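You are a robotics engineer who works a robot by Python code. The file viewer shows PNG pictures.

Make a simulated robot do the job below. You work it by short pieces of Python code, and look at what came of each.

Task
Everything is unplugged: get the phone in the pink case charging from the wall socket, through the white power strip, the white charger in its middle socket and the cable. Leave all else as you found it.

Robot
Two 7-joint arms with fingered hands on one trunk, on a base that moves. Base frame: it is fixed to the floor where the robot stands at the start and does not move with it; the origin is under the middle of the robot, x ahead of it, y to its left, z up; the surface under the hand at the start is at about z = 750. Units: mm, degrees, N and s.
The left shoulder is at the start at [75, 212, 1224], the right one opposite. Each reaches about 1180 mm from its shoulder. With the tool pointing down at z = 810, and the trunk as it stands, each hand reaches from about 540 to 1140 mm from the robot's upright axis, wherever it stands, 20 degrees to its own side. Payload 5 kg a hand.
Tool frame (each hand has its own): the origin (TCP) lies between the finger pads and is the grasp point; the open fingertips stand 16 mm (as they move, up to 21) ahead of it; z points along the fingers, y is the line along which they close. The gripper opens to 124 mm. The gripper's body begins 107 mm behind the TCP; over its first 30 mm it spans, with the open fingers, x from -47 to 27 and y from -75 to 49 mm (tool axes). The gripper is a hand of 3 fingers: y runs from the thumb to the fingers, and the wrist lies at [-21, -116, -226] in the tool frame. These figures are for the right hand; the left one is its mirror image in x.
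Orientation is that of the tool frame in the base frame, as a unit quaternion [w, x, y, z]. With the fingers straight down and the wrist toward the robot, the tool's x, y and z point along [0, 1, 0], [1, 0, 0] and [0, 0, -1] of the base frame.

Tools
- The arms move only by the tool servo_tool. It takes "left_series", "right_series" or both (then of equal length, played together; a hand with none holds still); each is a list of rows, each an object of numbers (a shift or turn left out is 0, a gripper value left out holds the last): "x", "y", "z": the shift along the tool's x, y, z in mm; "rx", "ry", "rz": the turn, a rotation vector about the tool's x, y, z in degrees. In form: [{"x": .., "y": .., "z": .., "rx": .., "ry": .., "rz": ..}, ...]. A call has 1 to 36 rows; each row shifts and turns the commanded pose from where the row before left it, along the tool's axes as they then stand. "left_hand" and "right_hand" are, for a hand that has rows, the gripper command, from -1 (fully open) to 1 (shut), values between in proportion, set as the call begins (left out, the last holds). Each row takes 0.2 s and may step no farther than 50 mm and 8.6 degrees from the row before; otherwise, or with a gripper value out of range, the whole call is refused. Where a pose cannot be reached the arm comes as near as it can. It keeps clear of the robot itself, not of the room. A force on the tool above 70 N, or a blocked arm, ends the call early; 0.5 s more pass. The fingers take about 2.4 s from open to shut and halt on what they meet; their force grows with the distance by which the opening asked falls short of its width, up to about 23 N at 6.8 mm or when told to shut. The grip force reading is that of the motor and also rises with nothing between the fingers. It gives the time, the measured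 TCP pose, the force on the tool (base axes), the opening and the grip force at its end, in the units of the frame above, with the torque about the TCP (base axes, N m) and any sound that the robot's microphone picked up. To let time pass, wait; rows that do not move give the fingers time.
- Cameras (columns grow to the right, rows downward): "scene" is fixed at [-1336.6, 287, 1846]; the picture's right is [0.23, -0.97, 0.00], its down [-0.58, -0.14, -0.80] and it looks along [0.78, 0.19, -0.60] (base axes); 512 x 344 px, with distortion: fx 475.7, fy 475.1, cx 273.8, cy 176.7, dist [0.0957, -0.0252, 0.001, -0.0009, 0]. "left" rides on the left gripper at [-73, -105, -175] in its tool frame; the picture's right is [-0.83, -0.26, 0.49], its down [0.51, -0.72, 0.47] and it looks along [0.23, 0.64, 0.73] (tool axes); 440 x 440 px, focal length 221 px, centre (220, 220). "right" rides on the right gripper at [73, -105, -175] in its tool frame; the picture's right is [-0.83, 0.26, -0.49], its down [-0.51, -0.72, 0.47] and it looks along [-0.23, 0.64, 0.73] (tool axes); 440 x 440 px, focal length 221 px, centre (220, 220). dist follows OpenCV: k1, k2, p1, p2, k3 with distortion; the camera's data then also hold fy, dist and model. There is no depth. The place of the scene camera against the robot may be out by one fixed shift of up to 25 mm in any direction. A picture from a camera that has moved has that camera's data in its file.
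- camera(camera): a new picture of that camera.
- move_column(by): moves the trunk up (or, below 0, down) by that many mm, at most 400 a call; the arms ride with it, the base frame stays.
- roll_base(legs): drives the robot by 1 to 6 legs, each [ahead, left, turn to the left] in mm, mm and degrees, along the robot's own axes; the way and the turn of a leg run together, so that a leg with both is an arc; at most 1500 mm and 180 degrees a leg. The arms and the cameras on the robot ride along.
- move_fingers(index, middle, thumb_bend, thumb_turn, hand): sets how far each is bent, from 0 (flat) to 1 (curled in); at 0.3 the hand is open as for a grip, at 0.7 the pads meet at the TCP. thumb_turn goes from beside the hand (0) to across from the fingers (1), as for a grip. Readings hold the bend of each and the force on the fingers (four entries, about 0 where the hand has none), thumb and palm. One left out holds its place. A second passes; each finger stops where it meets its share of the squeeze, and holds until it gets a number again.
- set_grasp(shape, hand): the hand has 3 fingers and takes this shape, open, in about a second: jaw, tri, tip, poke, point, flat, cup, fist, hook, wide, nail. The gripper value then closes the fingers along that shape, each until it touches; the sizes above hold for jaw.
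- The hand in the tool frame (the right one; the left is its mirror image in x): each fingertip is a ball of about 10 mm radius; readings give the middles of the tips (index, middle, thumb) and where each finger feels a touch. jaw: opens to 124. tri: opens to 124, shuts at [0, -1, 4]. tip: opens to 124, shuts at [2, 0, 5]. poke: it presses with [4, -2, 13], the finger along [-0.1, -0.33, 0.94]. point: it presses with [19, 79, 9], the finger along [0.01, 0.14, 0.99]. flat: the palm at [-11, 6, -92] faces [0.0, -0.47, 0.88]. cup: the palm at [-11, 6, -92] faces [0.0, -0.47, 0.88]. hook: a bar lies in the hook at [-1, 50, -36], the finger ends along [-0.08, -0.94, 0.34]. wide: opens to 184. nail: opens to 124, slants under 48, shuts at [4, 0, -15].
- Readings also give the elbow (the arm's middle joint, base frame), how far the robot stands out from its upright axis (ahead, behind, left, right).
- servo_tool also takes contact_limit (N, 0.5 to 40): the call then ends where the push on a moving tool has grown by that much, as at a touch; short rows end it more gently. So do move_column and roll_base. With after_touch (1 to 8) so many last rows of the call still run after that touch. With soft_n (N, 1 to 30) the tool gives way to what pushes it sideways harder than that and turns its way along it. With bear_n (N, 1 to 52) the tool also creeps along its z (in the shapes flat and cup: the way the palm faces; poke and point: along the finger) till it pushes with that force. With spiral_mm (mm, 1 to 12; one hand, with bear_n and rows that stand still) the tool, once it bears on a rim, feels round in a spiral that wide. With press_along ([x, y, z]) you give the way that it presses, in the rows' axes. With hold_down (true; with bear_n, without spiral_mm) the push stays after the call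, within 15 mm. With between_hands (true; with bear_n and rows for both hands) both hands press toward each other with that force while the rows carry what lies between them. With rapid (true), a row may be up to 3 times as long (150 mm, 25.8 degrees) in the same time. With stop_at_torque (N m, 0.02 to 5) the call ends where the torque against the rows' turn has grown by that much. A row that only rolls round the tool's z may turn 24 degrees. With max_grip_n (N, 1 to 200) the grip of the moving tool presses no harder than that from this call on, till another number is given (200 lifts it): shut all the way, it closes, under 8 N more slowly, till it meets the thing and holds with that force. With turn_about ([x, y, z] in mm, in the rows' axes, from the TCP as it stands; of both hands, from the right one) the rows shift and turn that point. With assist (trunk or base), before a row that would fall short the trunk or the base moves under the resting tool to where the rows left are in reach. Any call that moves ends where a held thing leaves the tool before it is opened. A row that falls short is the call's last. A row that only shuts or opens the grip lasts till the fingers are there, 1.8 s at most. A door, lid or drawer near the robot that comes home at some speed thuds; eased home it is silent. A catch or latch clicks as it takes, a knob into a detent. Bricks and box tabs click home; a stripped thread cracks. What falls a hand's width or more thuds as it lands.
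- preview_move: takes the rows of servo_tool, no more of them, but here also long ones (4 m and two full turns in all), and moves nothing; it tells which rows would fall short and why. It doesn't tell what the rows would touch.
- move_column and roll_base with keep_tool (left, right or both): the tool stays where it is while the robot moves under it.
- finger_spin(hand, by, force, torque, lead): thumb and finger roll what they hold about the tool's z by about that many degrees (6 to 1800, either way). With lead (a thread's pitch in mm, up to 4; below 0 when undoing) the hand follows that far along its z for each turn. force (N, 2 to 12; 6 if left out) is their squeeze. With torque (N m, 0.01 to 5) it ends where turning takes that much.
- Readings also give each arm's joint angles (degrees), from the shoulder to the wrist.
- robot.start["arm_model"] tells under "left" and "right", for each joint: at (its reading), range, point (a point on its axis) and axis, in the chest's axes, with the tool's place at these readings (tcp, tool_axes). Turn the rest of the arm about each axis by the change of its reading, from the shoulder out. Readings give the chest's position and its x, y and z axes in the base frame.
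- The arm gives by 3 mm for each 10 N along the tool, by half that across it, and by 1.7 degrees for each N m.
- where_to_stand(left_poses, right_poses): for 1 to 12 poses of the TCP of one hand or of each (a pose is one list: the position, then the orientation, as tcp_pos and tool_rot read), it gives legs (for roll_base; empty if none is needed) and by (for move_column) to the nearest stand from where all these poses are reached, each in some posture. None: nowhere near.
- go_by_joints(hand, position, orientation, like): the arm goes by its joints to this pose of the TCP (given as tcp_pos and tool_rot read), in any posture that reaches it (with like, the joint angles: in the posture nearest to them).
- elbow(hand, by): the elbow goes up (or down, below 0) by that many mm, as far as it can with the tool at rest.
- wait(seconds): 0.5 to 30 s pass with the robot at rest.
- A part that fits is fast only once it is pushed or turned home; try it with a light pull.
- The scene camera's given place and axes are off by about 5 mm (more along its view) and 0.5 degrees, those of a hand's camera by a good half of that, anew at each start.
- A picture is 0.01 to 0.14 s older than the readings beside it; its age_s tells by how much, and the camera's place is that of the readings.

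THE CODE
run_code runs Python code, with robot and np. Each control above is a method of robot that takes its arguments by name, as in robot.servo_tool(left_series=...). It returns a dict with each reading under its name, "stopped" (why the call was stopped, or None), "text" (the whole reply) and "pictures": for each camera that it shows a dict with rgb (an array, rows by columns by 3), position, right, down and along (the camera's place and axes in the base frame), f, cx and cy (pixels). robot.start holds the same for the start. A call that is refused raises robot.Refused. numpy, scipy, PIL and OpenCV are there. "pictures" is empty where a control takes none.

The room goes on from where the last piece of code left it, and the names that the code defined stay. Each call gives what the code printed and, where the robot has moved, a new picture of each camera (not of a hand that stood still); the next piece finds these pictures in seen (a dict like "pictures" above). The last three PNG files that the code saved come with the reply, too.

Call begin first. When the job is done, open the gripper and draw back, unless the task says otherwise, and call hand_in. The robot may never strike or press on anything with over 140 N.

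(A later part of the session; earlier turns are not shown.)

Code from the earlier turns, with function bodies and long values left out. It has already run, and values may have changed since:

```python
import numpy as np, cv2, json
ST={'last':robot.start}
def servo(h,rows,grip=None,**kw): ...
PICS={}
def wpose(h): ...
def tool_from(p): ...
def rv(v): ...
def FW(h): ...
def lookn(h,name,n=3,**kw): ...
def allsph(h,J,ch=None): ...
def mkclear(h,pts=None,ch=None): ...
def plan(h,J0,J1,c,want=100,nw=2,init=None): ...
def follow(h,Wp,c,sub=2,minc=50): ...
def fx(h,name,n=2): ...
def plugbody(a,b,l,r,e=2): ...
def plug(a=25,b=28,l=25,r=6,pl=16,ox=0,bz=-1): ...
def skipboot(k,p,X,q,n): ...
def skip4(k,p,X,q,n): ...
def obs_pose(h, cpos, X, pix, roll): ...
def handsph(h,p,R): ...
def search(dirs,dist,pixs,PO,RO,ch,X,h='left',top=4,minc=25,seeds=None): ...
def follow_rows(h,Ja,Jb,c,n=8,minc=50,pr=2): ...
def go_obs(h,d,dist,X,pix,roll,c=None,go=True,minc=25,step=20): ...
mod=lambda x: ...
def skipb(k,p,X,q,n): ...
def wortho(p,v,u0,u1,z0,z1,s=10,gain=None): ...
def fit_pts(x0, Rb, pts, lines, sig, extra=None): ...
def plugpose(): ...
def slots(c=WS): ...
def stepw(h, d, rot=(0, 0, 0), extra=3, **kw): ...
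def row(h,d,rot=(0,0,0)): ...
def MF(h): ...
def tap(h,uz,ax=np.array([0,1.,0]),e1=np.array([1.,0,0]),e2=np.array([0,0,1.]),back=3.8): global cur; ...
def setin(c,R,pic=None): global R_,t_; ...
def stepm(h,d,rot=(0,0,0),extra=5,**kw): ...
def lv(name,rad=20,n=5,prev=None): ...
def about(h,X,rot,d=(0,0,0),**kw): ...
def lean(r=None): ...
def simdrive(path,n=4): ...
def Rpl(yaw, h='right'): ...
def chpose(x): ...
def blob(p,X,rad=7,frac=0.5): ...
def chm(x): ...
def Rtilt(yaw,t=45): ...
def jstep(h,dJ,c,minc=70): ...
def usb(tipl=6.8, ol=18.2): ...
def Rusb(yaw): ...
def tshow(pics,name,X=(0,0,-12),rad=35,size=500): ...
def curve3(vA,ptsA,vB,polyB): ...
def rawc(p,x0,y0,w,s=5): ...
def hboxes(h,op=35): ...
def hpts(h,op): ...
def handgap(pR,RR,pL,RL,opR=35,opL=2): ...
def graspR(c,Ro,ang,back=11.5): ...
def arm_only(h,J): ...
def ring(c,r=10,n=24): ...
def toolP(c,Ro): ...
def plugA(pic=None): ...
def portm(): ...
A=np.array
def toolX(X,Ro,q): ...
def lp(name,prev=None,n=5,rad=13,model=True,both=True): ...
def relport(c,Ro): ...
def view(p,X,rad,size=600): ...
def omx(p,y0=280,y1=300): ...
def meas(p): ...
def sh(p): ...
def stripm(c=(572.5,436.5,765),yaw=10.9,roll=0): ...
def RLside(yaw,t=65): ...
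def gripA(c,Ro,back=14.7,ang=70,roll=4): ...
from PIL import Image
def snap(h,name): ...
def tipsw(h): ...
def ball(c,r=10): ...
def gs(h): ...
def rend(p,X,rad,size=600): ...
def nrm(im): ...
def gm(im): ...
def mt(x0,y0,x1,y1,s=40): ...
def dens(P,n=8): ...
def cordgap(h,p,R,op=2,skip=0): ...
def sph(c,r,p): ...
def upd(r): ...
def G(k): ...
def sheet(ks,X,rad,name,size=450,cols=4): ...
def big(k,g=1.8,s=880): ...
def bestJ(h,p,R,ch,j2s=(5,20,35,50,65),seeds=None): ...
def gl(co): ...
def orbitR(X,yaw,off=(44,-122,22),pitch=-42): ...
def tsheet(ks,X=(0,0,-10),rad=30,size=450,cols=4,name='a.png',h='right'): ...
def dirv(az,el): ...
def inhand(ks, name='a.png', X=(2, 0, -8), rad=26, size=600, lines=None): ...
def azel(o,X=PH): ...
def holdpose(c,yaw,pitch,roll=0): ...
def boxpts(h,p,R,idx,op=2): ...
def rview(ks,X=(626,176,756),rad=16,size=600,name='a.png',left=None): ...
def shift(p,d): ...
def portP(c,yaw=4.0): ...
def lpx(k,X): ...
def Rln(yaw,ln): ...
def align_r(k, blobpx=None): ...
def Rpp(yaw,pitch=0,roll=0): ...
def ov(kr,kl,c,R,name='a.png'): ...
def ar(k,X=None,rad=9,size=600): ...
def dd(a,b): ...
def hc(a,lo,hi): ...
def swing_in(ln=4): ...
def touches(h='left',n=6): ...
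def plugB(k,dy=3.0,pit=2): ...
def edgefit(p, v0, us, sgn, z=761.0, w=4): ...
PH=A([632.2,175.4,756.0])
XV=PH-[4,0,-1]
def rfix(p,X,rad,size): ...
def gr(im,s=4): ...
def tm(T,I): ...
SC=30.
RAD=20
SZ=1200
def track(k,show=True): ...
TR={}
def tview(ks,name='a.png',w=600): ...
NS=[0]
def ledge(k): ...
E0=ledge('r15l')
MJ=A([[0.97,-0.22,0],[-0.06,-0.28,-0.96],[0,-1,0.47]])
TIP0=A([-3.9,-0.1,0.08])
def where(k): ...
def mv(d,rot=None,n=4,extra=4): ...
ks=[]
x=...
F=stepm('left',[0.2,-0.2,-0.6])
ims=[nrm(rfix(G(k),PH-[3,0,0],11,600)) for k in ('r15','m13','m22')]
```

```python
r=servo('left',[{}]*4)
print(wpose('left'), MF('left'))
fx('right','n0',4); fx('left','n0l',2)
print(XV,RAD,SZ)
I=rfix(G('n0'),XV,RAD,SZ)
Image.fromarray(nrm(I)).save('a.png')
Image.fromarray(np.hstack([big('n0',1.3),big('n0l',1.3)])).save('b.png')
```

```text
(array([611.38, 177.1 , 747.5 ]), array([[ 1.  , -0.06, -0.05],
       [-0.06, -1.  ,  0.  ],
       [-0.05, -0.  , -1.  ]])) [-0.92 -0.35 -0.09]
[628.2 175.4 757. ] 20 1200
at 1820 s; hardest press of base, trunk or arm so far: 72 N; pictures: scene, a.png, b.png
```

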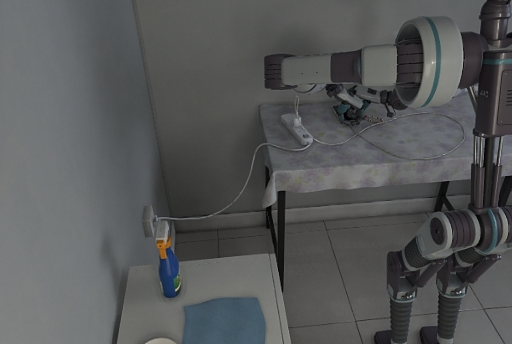

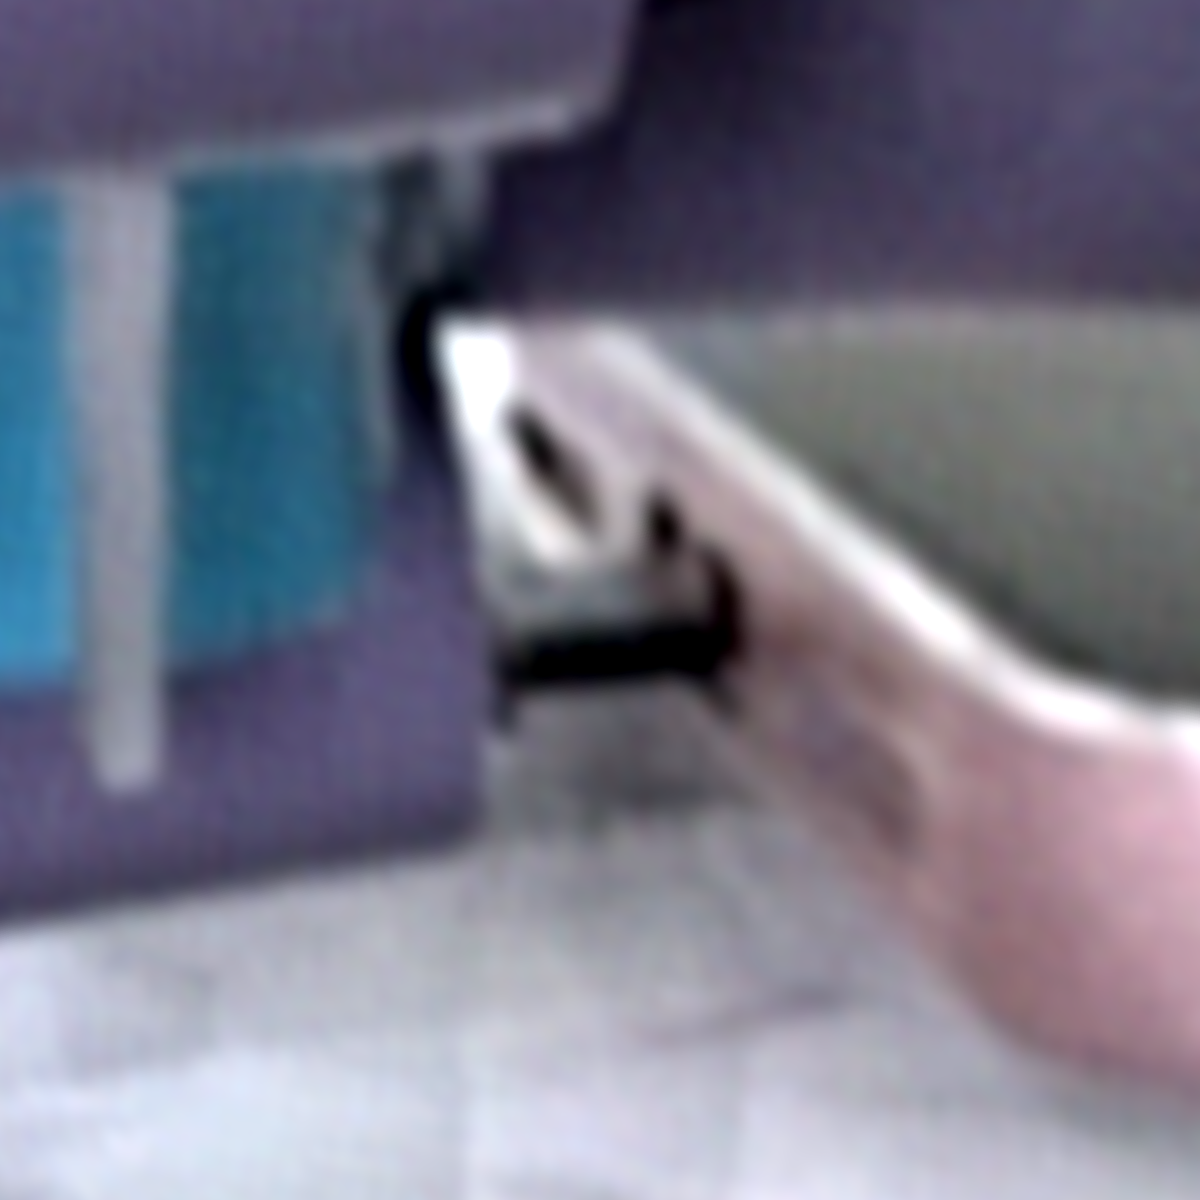

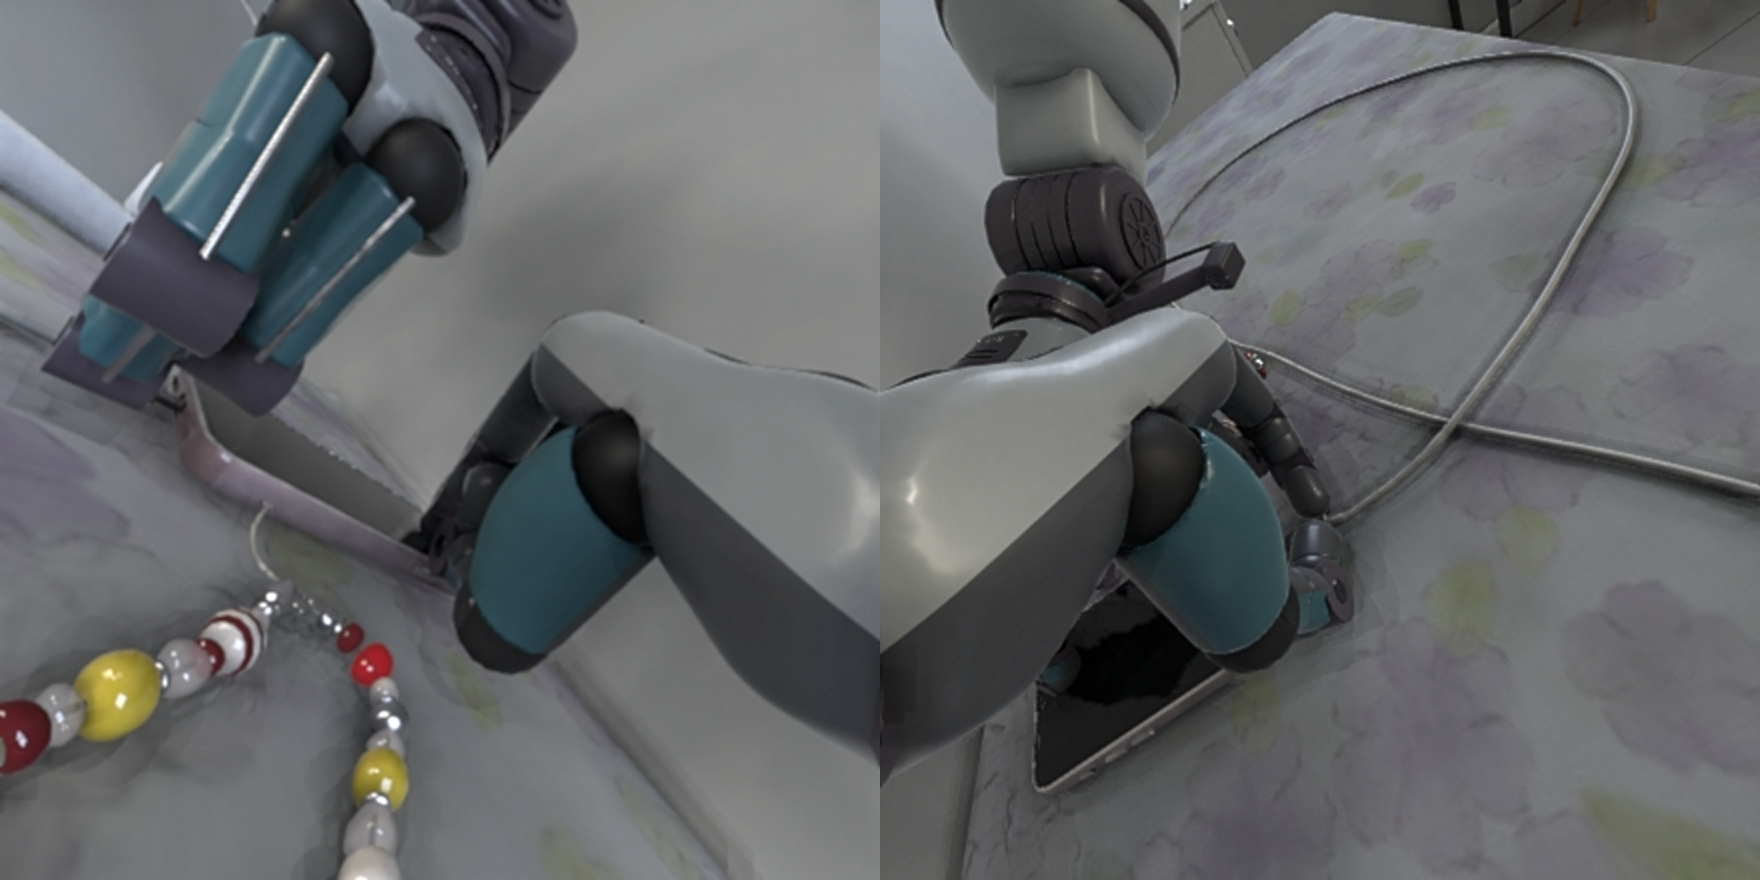

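```python
def sv(ks,name='a.png',w=560,X=None,rad=11):
    ims=[]
    for k in ks:
        im=nrm(rfix(G(k),XV+A([1.5,0,-1]) if X is None else X,rad,w)).copy(); cv2.putText(im,k,(5,18),0,0.6,(255,255,0),2); ims.append(im)
    while len(ims)%3 and len(ims)>3: ims.append(ims[0]*0)
    Image.fromarray(np.vstack([np.hstack(ims[i:i+3]) for i in range(0,len(ims),3)])).save(name)
def m2(d,rot=None,extra=4,pic=True):
    F=stepm('left',d,extra=extra) if rot is None else about('left',PH,rot,d,extra=extra)
    if not pic: return F,None
    NS[0]+=1; k='m%d'%NS[0]; fx('right',k,4); fx('left',k+'l',2)
    try:
        track(k,False); print('     ',k,'phone px',(TR[k][1]/SC).round(2),'ledge',np.round(A(ledge(k+'l'))-A(E0),2))
    except Exception as e: print(e)
    return F,k
ks=['n0']
print(np.round(A(ledge('n0l'))-A(E0),2))
for i in range(2):
    F,k=m2((0.2,0,0),(0,0,2.0)); ks.append(k)
sv(ks)
```

```text
[ 0.82 -0.91  0.  ]
[610.69 176.39 748.7 ] F [-1.73 -0.46 -0.65] M [-0.02, -0.0, 0.04] 0.2  
      m22 phone px [-0.3  -0.83] ledge [ 0.86 -2.61  0.  ]
[610.77 176.04 748.4 ] F [-1.54 -0.46 -0.09] M [0.01, -0.01, 0.02] 0.2  
      m23 phone px [ 0.03 -0.63] ledge [  0.03  -4.33 -10.  ]
at 1823 s; hardest press of base, trunk or arm so far: 72 N; pictures: scene, left, a.png
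```

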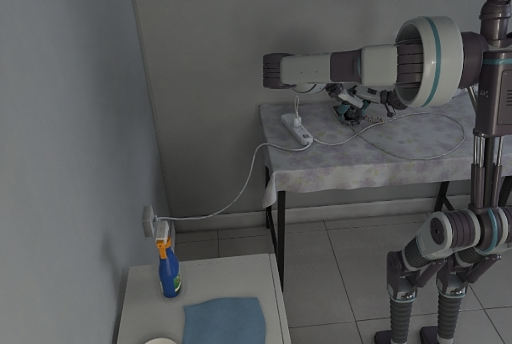

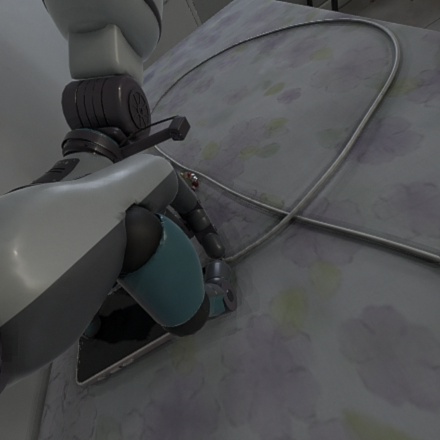

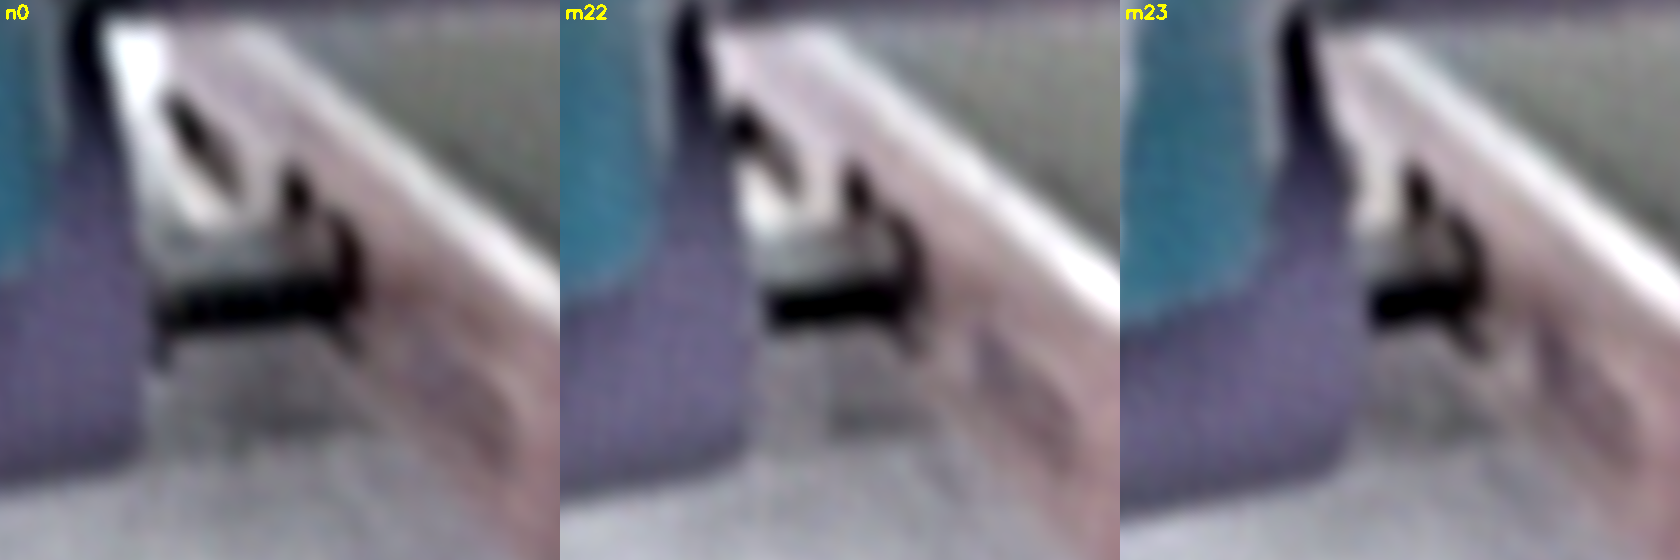

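```python
ks=['m23']
F,k=m2((0.1,-0.4,-0.5)); ks.append(k)
F,k=m2((0.3,0,0)); ks.append(k)
sv(ks)
touches()
```

```text
[611.25 176.19 749.6 ] F [-1.18  0.03  0.4 ] M [-0.01, -0.03, 0.03] 0.2  
      m24 phone px [ 0.1  -0.57] ledge [ -0.57  -3.02 -13.  ]
[611.19 176.31 749.4 ] F [-1.02  0.36  0.09] M [-0.03, -0.01, 0.0] 1.9  
      m25 phone px [ 0.2 -0.5] ledge [ -0.91  -2.89 -14.  ]
touch [[-1.2, 3.1, -6.7], [-1.1, -6.8, -6.8]] roll 0.9 w 2.1
at 1827 s; hardest press of base, trunk or arm so far: 72 N; pictures: scene, a.png
```

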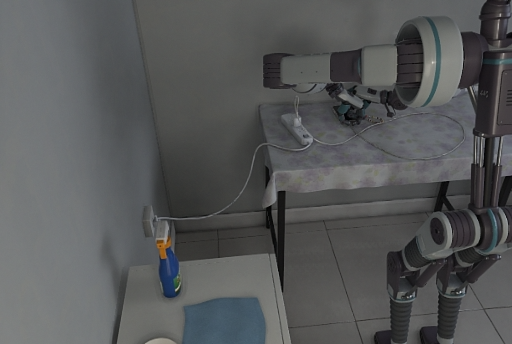

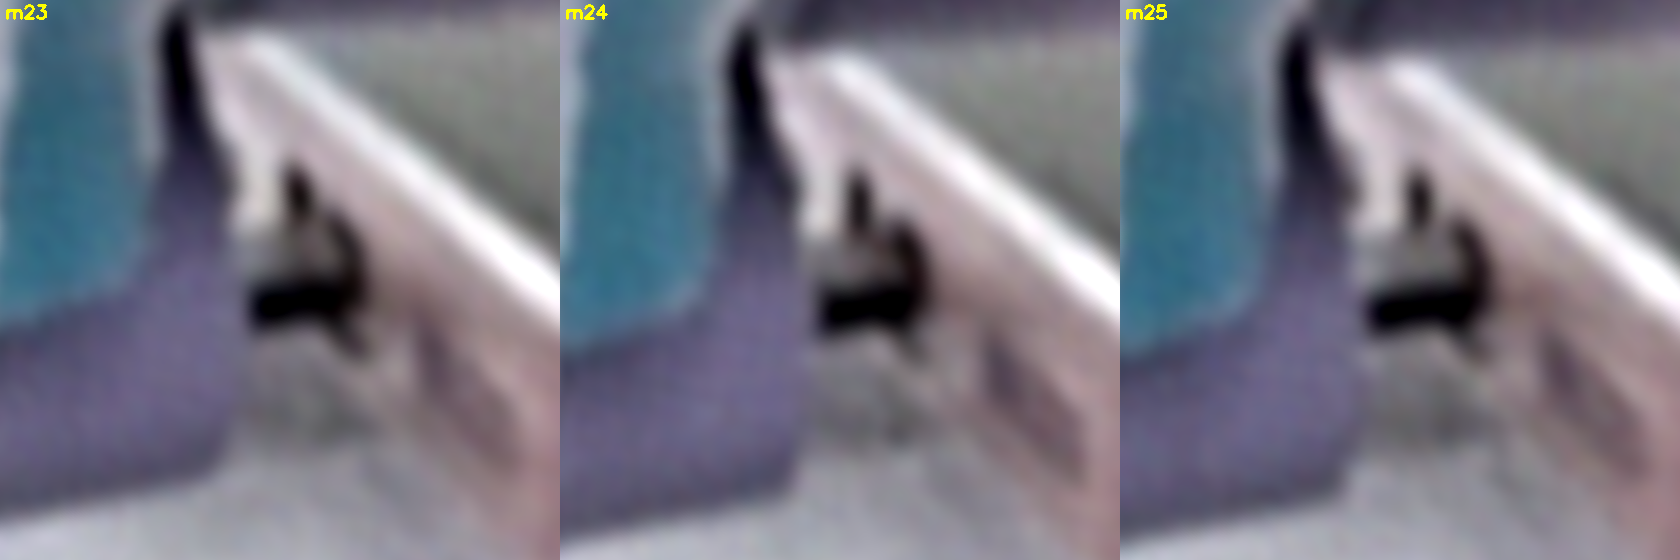

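```python
ks=['m25']
for i in range(3):
    F,k=m2((0.4,0,0)); ks.append(k)
    if F[0]<-3: break
sv(ks[-3:])
inhand(['n0l','m25l',ks[-1]+'l'],'b.png',X=(-8,0,-8),rad=26,size=560)
```

```text
[612.73 173.29 748.1 ] F [-2.99  0.72 -0.07] M [-0.0, -0.06, 0.04] 2.0  
      m26 phone px [ 0.27 -0.57] ledge [  0.02  -3.48 -14.  ]
[612.97 173.63 748.4 ] F [-3.84  0.32 -0.36] M [-0.09, -0.0, 0.0] 2.0  
      m27 phone px [ 0.13 -0.77] ledge [ -0.66  -2.93 -13.  ]
at 1829 s; hardest press of base, trunk or arm so far: 72 N; pictures: scene, a.png, b.png
```

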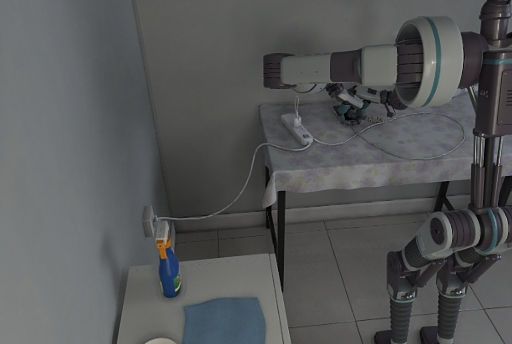

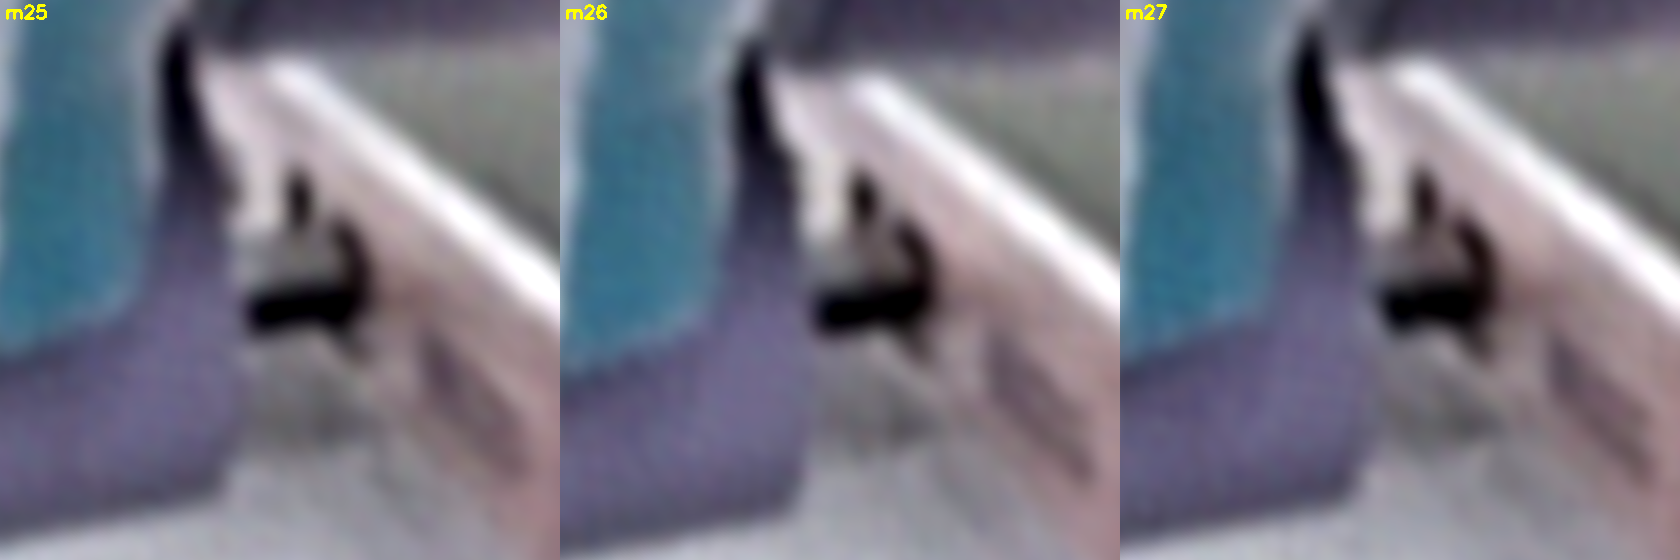

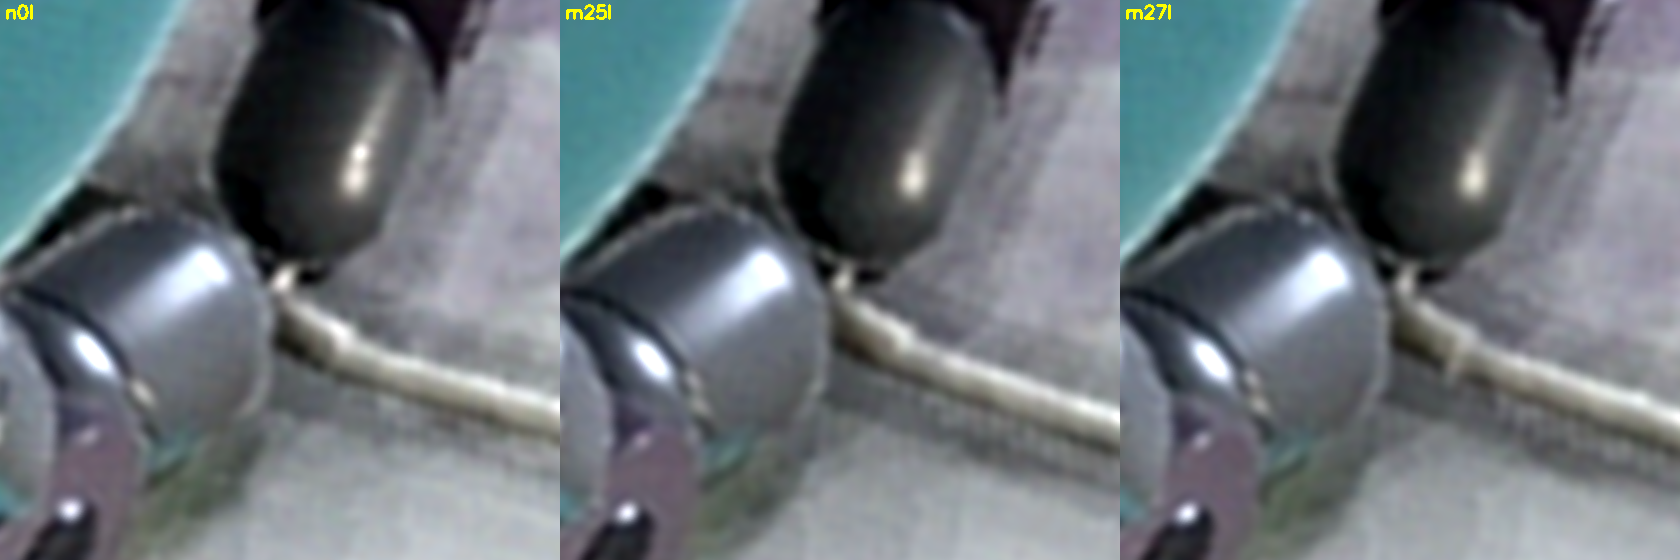

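```python
print([k for k in TR])
print([k for k in PICS][-70:])
print(TIP0, MJ)
def svp(ks,name='a.png',w=560,rad=9,cols=3,mark=True):
    ims=[]
    for k in ks:
        if k not in TR: track(k,False)
        d,ph,I=TR[k]; n=int(2*rad*SC); x0=int(690-n/2+ph[0]); y0=int(600-n/2+ph[1])
        im=cv2.resize(I[y0:y0+n,x0:x0+n],(w,w),interpolation=cv2.INTER_CUBIC); im=nrm(im).copy()
        if mark:
            for g in range(-8,9,2):
                q=int(w/2+g*w/2/rad); cv2.line(im,(q,0),(q,8),(0,255,0),1); cv2.line(im,(0,q),(8,q),(0,255,0),1)
            cv2.drawMarker(im,(w//2,w//2),(0,255,0),cv2.MARKER_CROSS,8,1)
        cv2.putText(im,k,(15,28),0,0.6,(255,255,0),2); ims.append(im)
    while len(ims)%cols and len(ims)>cols: ims.append(ims[0]*0)
    Image.fromarray(np.vstack([np.hstack(ims[i:i+cols]) for i in range(0,len(ims),cols)])).save(name)
kk=list(TR); svp([kk[0],kk[3],kk[8],'m21','m25','m27'])
```

```text
['r15', 'r14', 'm1', 'm2', 'm3', 'm4', 'm5', 'm6', 'm7', 'm8', 'm9', 'm10', 'm11', 'm12', 'm13', 'm14', 'm15', 'm16', 'm17', 'm18', 'm19', 'm20', 'm21', 'm22', 'm23', 'm24', 'm25', 'm26', 'm27']
['r10l', 'r11', 'r11l', 'r12', 'r12l', 'r12b', 'b16', 'b17', 'b18', 'r13', 'r13l', 'b19', 'b20', 'b21', 't29', 't30', 't31', 'b22', 'b23', 'b24', 'r14', 'r14l', 'r15', 'r15l', 'm2l', 'm3l', 'm4l', 'm5l', 'm6', 'm6l', 'm7', 'm7l', 'm8l', 'm9l', 'm10', 'm10l', 'm11l', 'm12', 'm12l', 'm13', 'm13l', 'm14', 'm14l', 'm15', 'm15l', 'm16', 'm16l', 'm17', 'm17l', 'm18', 'm18l', 'm19', 'm19l', 'm20', 'm20l', 'm21', 'm21l', 'm22', 'm22l', 'n0l', 'm23', 'm23l', 'm24', 'm24l', 'm25', 'm25l', 'm26', 'm26l', 'm27', 'm27l']
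[-3.9  -0.1   0.08] [[ 0.97 -0.22  0.  ]
 [-0.06 -0.28 -0.96]
 [ 0.   -1.    0.47]]
at 1829 s; hardest press of base, trunk or arm so far: 72 N; pictures: a.png
```

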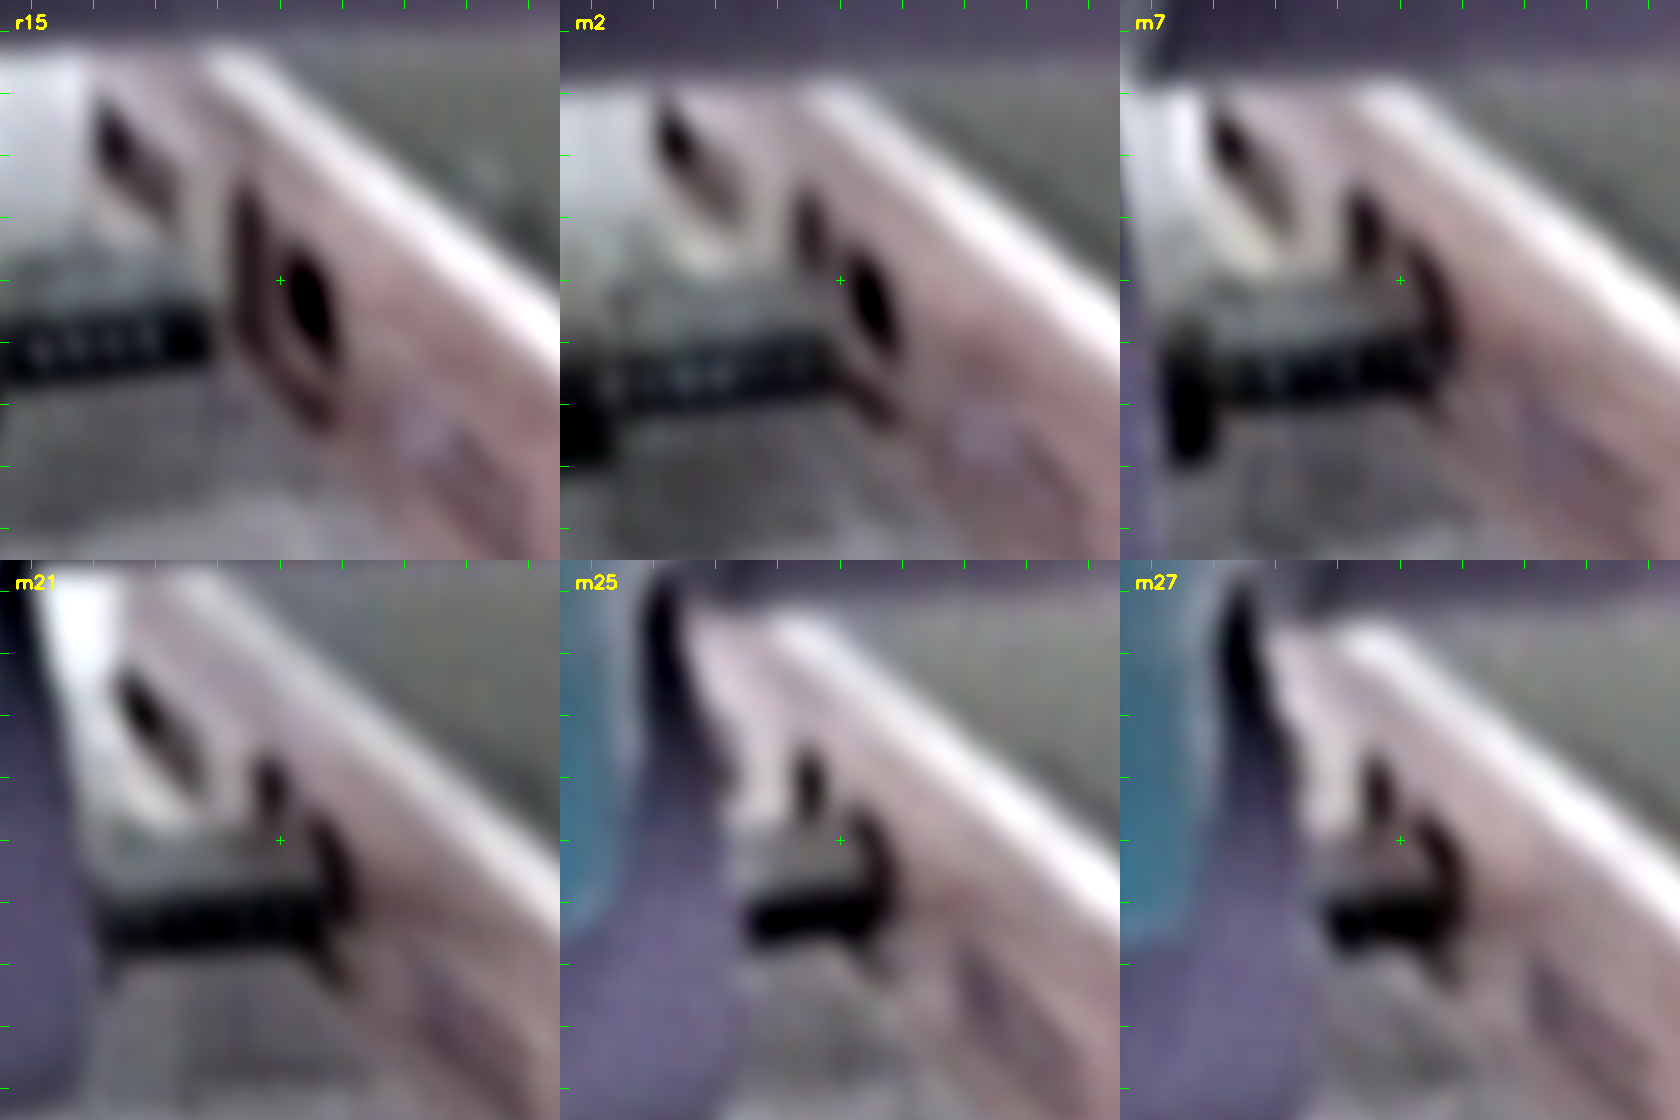

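```python
svp(['m%d'%i for i in range(6,28)]+['r15','m3'],w=300,rad=6,cols=6)
for i in range(6,28):
    k='m%d'%i
    try:
        t,Q=tool_from(G(k+'l')); print(k,np.round(t,1),'yaw',round(np.degrees(np.arctan2(Q[1,0],Q[0,0])),1),'pitch',round(np.degrees(np.arcsin(Q[2,0])),1),TR[k][0].round(2),(TR[k][1]/SC).round(2))
    except Exception as e: print(k,e)
```

```text
m6 [608.1 174.6 747.3] yaw -3.8 pitch -3.0 [2.67 0.33] [0.03 0.1 ]
m7 [609.4 174.1 747.1] yaw -3.8 pitch -3.1 [3.53 0.77] [ 0.53 -0.17]
m8 [609.5 174.1 747.1] yaw -3.8 pitch -3.1 [3.5  0.63] [ 0.43 -0.1 ]
m9 [610.3 175.2 747. ] yaw -3.8 pitch -3.0 [3.17 0.53] [ 0.43 -0.2 ]
m10 [610.4 175.2 747.1] yaw -3.8 pitch -3.0 [3.23 0.57] [ 0.4  -0.23]
m11 [610.4 175.2 747.1] yaw -3.8 pitch -3.0 [3.2  0.53] [ 0.43 -0.2 ]
m12 [610.9 176.9 747.7] yaw -3.8 pitch -3.0 [3.57 0.43] [ 0.17 -0.43]
m13 [611.  176.8 747.7] yaw -3.8 pitch -3.0 [3.6 0.5] [ 0.13 -0.47]
m14 [610.7 177.2 747.7] yaw -3.8 pitch -3.0 [3.8  0.57] [-0.27 -0.7 ]
m15 [610.7 177.2 747.7] yaw -3.8 pitch -3.0 [3.63 0.47] [-0.17 -0.63]
m16 [610.3 177.1 748. ] yaw -3.8 pitch -3.1 [3.6  0.37] [-0.3  -0.83]
m17 [610.4 176.7 748.3] yaw -3.8 pitch -3.1 [3.63 0.27] [-0.17 -0.77]
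m18 [610.4 176.6 748.4] yaw -3.8 pitch -3.1 [3.67 0.37] [-0.23 -0.77]
m19 [610.3 176.6 748.4] yaw -3.8 pitch -3.1 [3.7 0.4] [-0.3 -0.8]
m20 [611.3 176.5 747.9] yaw -3.8 pitch -3.0 [2.73 4.73] [-0.23 -0.73]
m21 [610.9 177.  748.5] yaw -3.8 pitch -3.0 [4.3 0.3] [-0.7  -0.97]
m22 [610.3 176.3 748.5] yaw -2.0 pitch -2.9 [3.27 4.83] [-0.3  -0.83]
m23 [610.1 176.1 747.9] yaw -0.0 pitch -2.9 [5.57 4.53] [ 0.03 -0.63]
m24 [610.7 175.2 748.8] yaw 0.1 pitch -2.8 [6.13 4.57] [ 0.1  -0.57]
m25 [610.6 175.3 748.6] yaw 0.1 pitch -2.8 [5.63 4.5 ] [ 0.2 -0.5]
m26 [611.9 173.8 747.9] yaw 0.0 pitch -2.9 [6.23 4.57] [ 0.27 -0.57]
m27 [612.1 174.2 748.2] yaw 0.0 pitch -2.9 [6.27 4.77] [ 0.13 -0.77]
at 1829 s; hardest press of base, trunk or arm so far: 72 N; pictures: a.png
```

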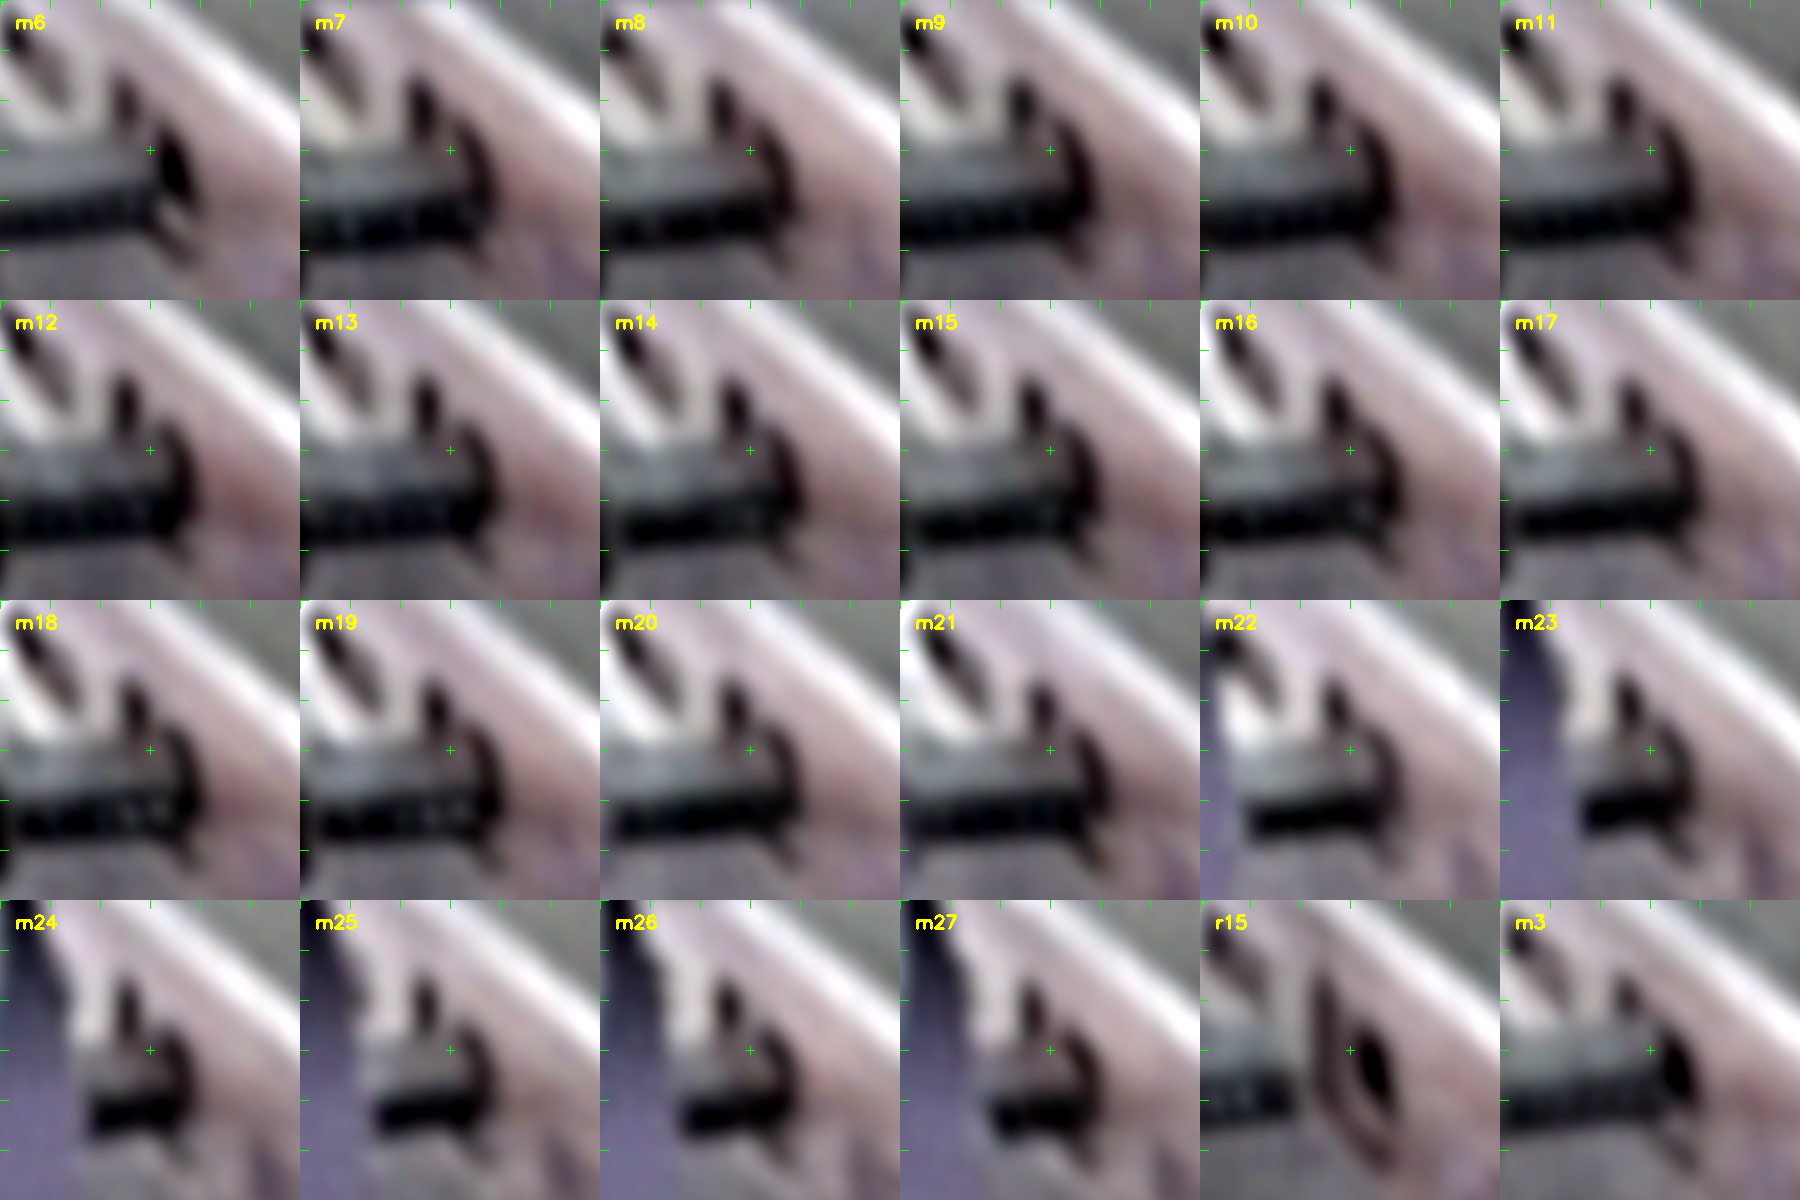

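```python
def st(h='left'):
    r=ST['last']; print('  w',r[h+'_width'],'grip',r.get(h+'_force'),{k.replace(h+'_',''):v for k,v in r.items() if k.startswith(h+'_') and ('finger' in k or 'bend' in k or 'touch' in k or 'grip' in k)})
st()
r=servo('left',[{}]*6,grip=1,max_grip_n=8); print(MF('left')); st()
F,k=m2((0,0,0)); touches()
sv(['m27',k]); inhand(['m27l',k+'l'],'b.png',X=(-8,0,-8),rad=26,size=560)
```

```text
w 2.0 grip None {'gripper_force': 4.9, 'bend': [0.75, 1.0, 0.5, 1.0], 'finger forces': [5.9, 0.0, 0.0, 0.0, 7.6, 0.0], 'fingertips': [[-5.4, 10.0, -13.9], [12.6, -2.4, -69.4], [-3.6, -13.9, -15.9]], 'touch': [[-0.9, 3.0, -6.6], None, [-1.3, -6.8, -7.3]]}
[-3.58  0.04 -0.46]
  w 1.3 grip None {'gripper_force': 8.3, 'bend': [0.75, 1.0, 0.51, 1.0], 'finger forces': [8.4, 0.0, 0.1, 0.1, 10.3, 0.1], 'fingertips': [[-5.4, 10.0, -13.9], [12.2, -2.3, -71.4], [-2.6, -13.5, -16.5]], 'touch': [[-0.9, 2.1, -6.4], None, [-0.7, -6.3, -7.9]]}
[613.09 173.69 748.5 ] F [-3.73  0.17 -0.25] M [-0.02, -0.02, 0.0] 1.3  
      m28 phone px [ 0.43 -0.67] ledge [-0.08 -3.83 -4.  ]
touch [[-1.1, 3.0, -6.0], [-1.1, -6.0, -7.1]] roll 6.9 w 1.3
at 1833 s; hardest press of base, trunk or arm so far: 72 N; pictures: scene, a.png, b.png
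```

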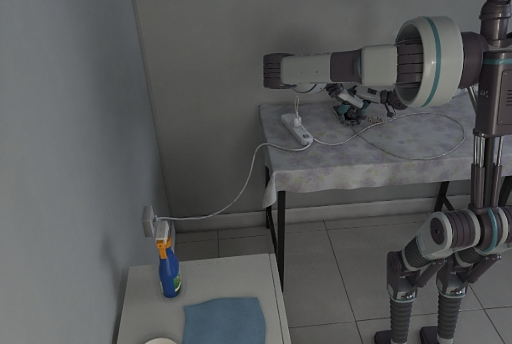

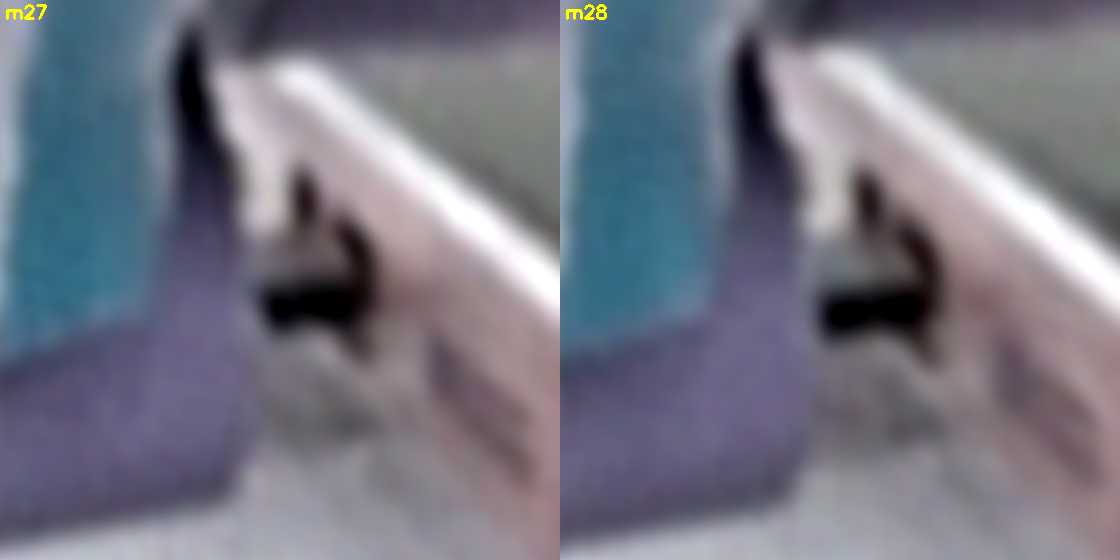

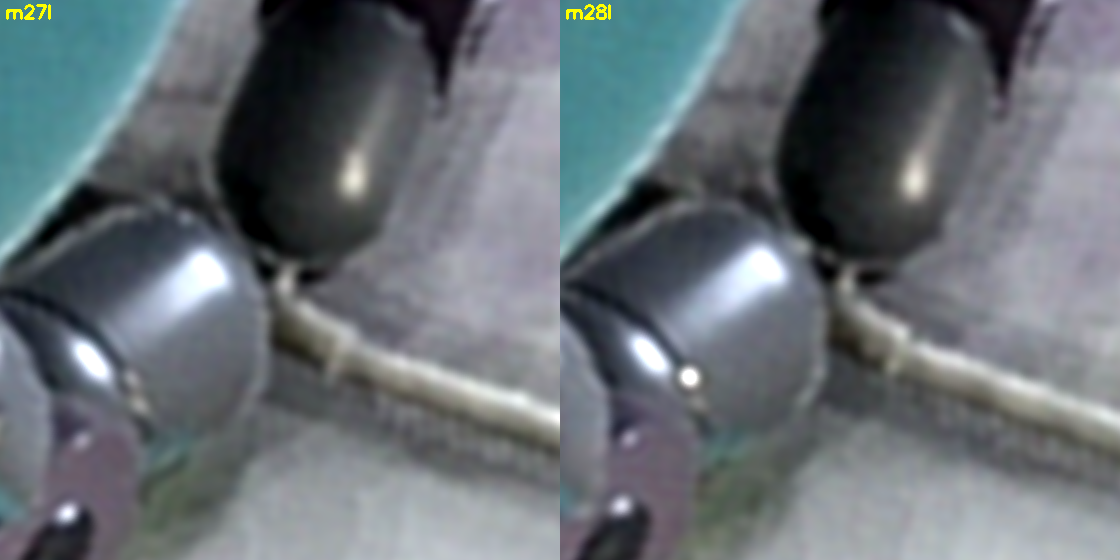

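```python
KN0='m28'
def kn(k):
    I0=gr(TR[KN0][2]); I=gr(TR[k][2]); x0,y0,x1,y1=120,520,560,900
    i,j,c=tm(I0[y0:y1,x0:x1],I[y0-90:y1+90,x0-100:x1+220]); d=(A([i-100,j-90])-(TR[k][1]-TR[KN0][1]))/SC
    print('      knuckle rel phone dx,dy',d.round(2),'cc',round(c,2)); return d
ks=['m28']
for i in range(4):
    F,k=m2((0.4,0.03,0)); ks.append(k); kn(k)
    if F[0]<-6 or abs(F[1])>1: break
svp(ks[-3:]); inhand(['m28l',k+'l'],'b.png',X=(-8,0,-8),rad=26,size=560)
```

```text
[613.09 173.69 748.5 ] F [-3.72  0.08 -0.14] M [-0.04, -0.04, 0.01] 1.3  
      m29 phone px [ 0.23 -0.77] ledge [-0.1  -3.83 -4.  ]
      knuckle rel phone dx,dy [0.2 0.1] cc 0.96
[613.09 173.69 748.5 ] F [-3.75  0.08  0.  ] M [0.01, -0.03, 0.05] 1.2  
      m30 phone px [ 0.33 -0.7 ] ledge [-0.08 -3.85 -4.  ]
      knuckle rel phone dx,dy [0.1  0.03] cc 0.95
[612.77 175.41 747.8 ] F [-3.98 -0.41 -0.01] M [-0.02, -0.02, 0.02] 1.0  
      m31 phone px [ 0.13 -0.93] ledge [ -0.91  -2.86 -15.  ]
      knuckle rel phone dx,dy [1.   0.23] cc 0.91
[612.77 175.41 747.9 ] F [-4.13 -0.25  0.2 ] M [-0.03, -0.01, 0.02] 1.0  
      m32 phone px [ 0.07 -1.  ] ledge [  3.14  -3.23 -29.  ]
      knuckle rel phone dx,dy [1.07 0.27] cc 0.91
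at 1838 s; hardest press of base, trunk or arm so far: 72 N; pictures: scene, a.png, b.png
```

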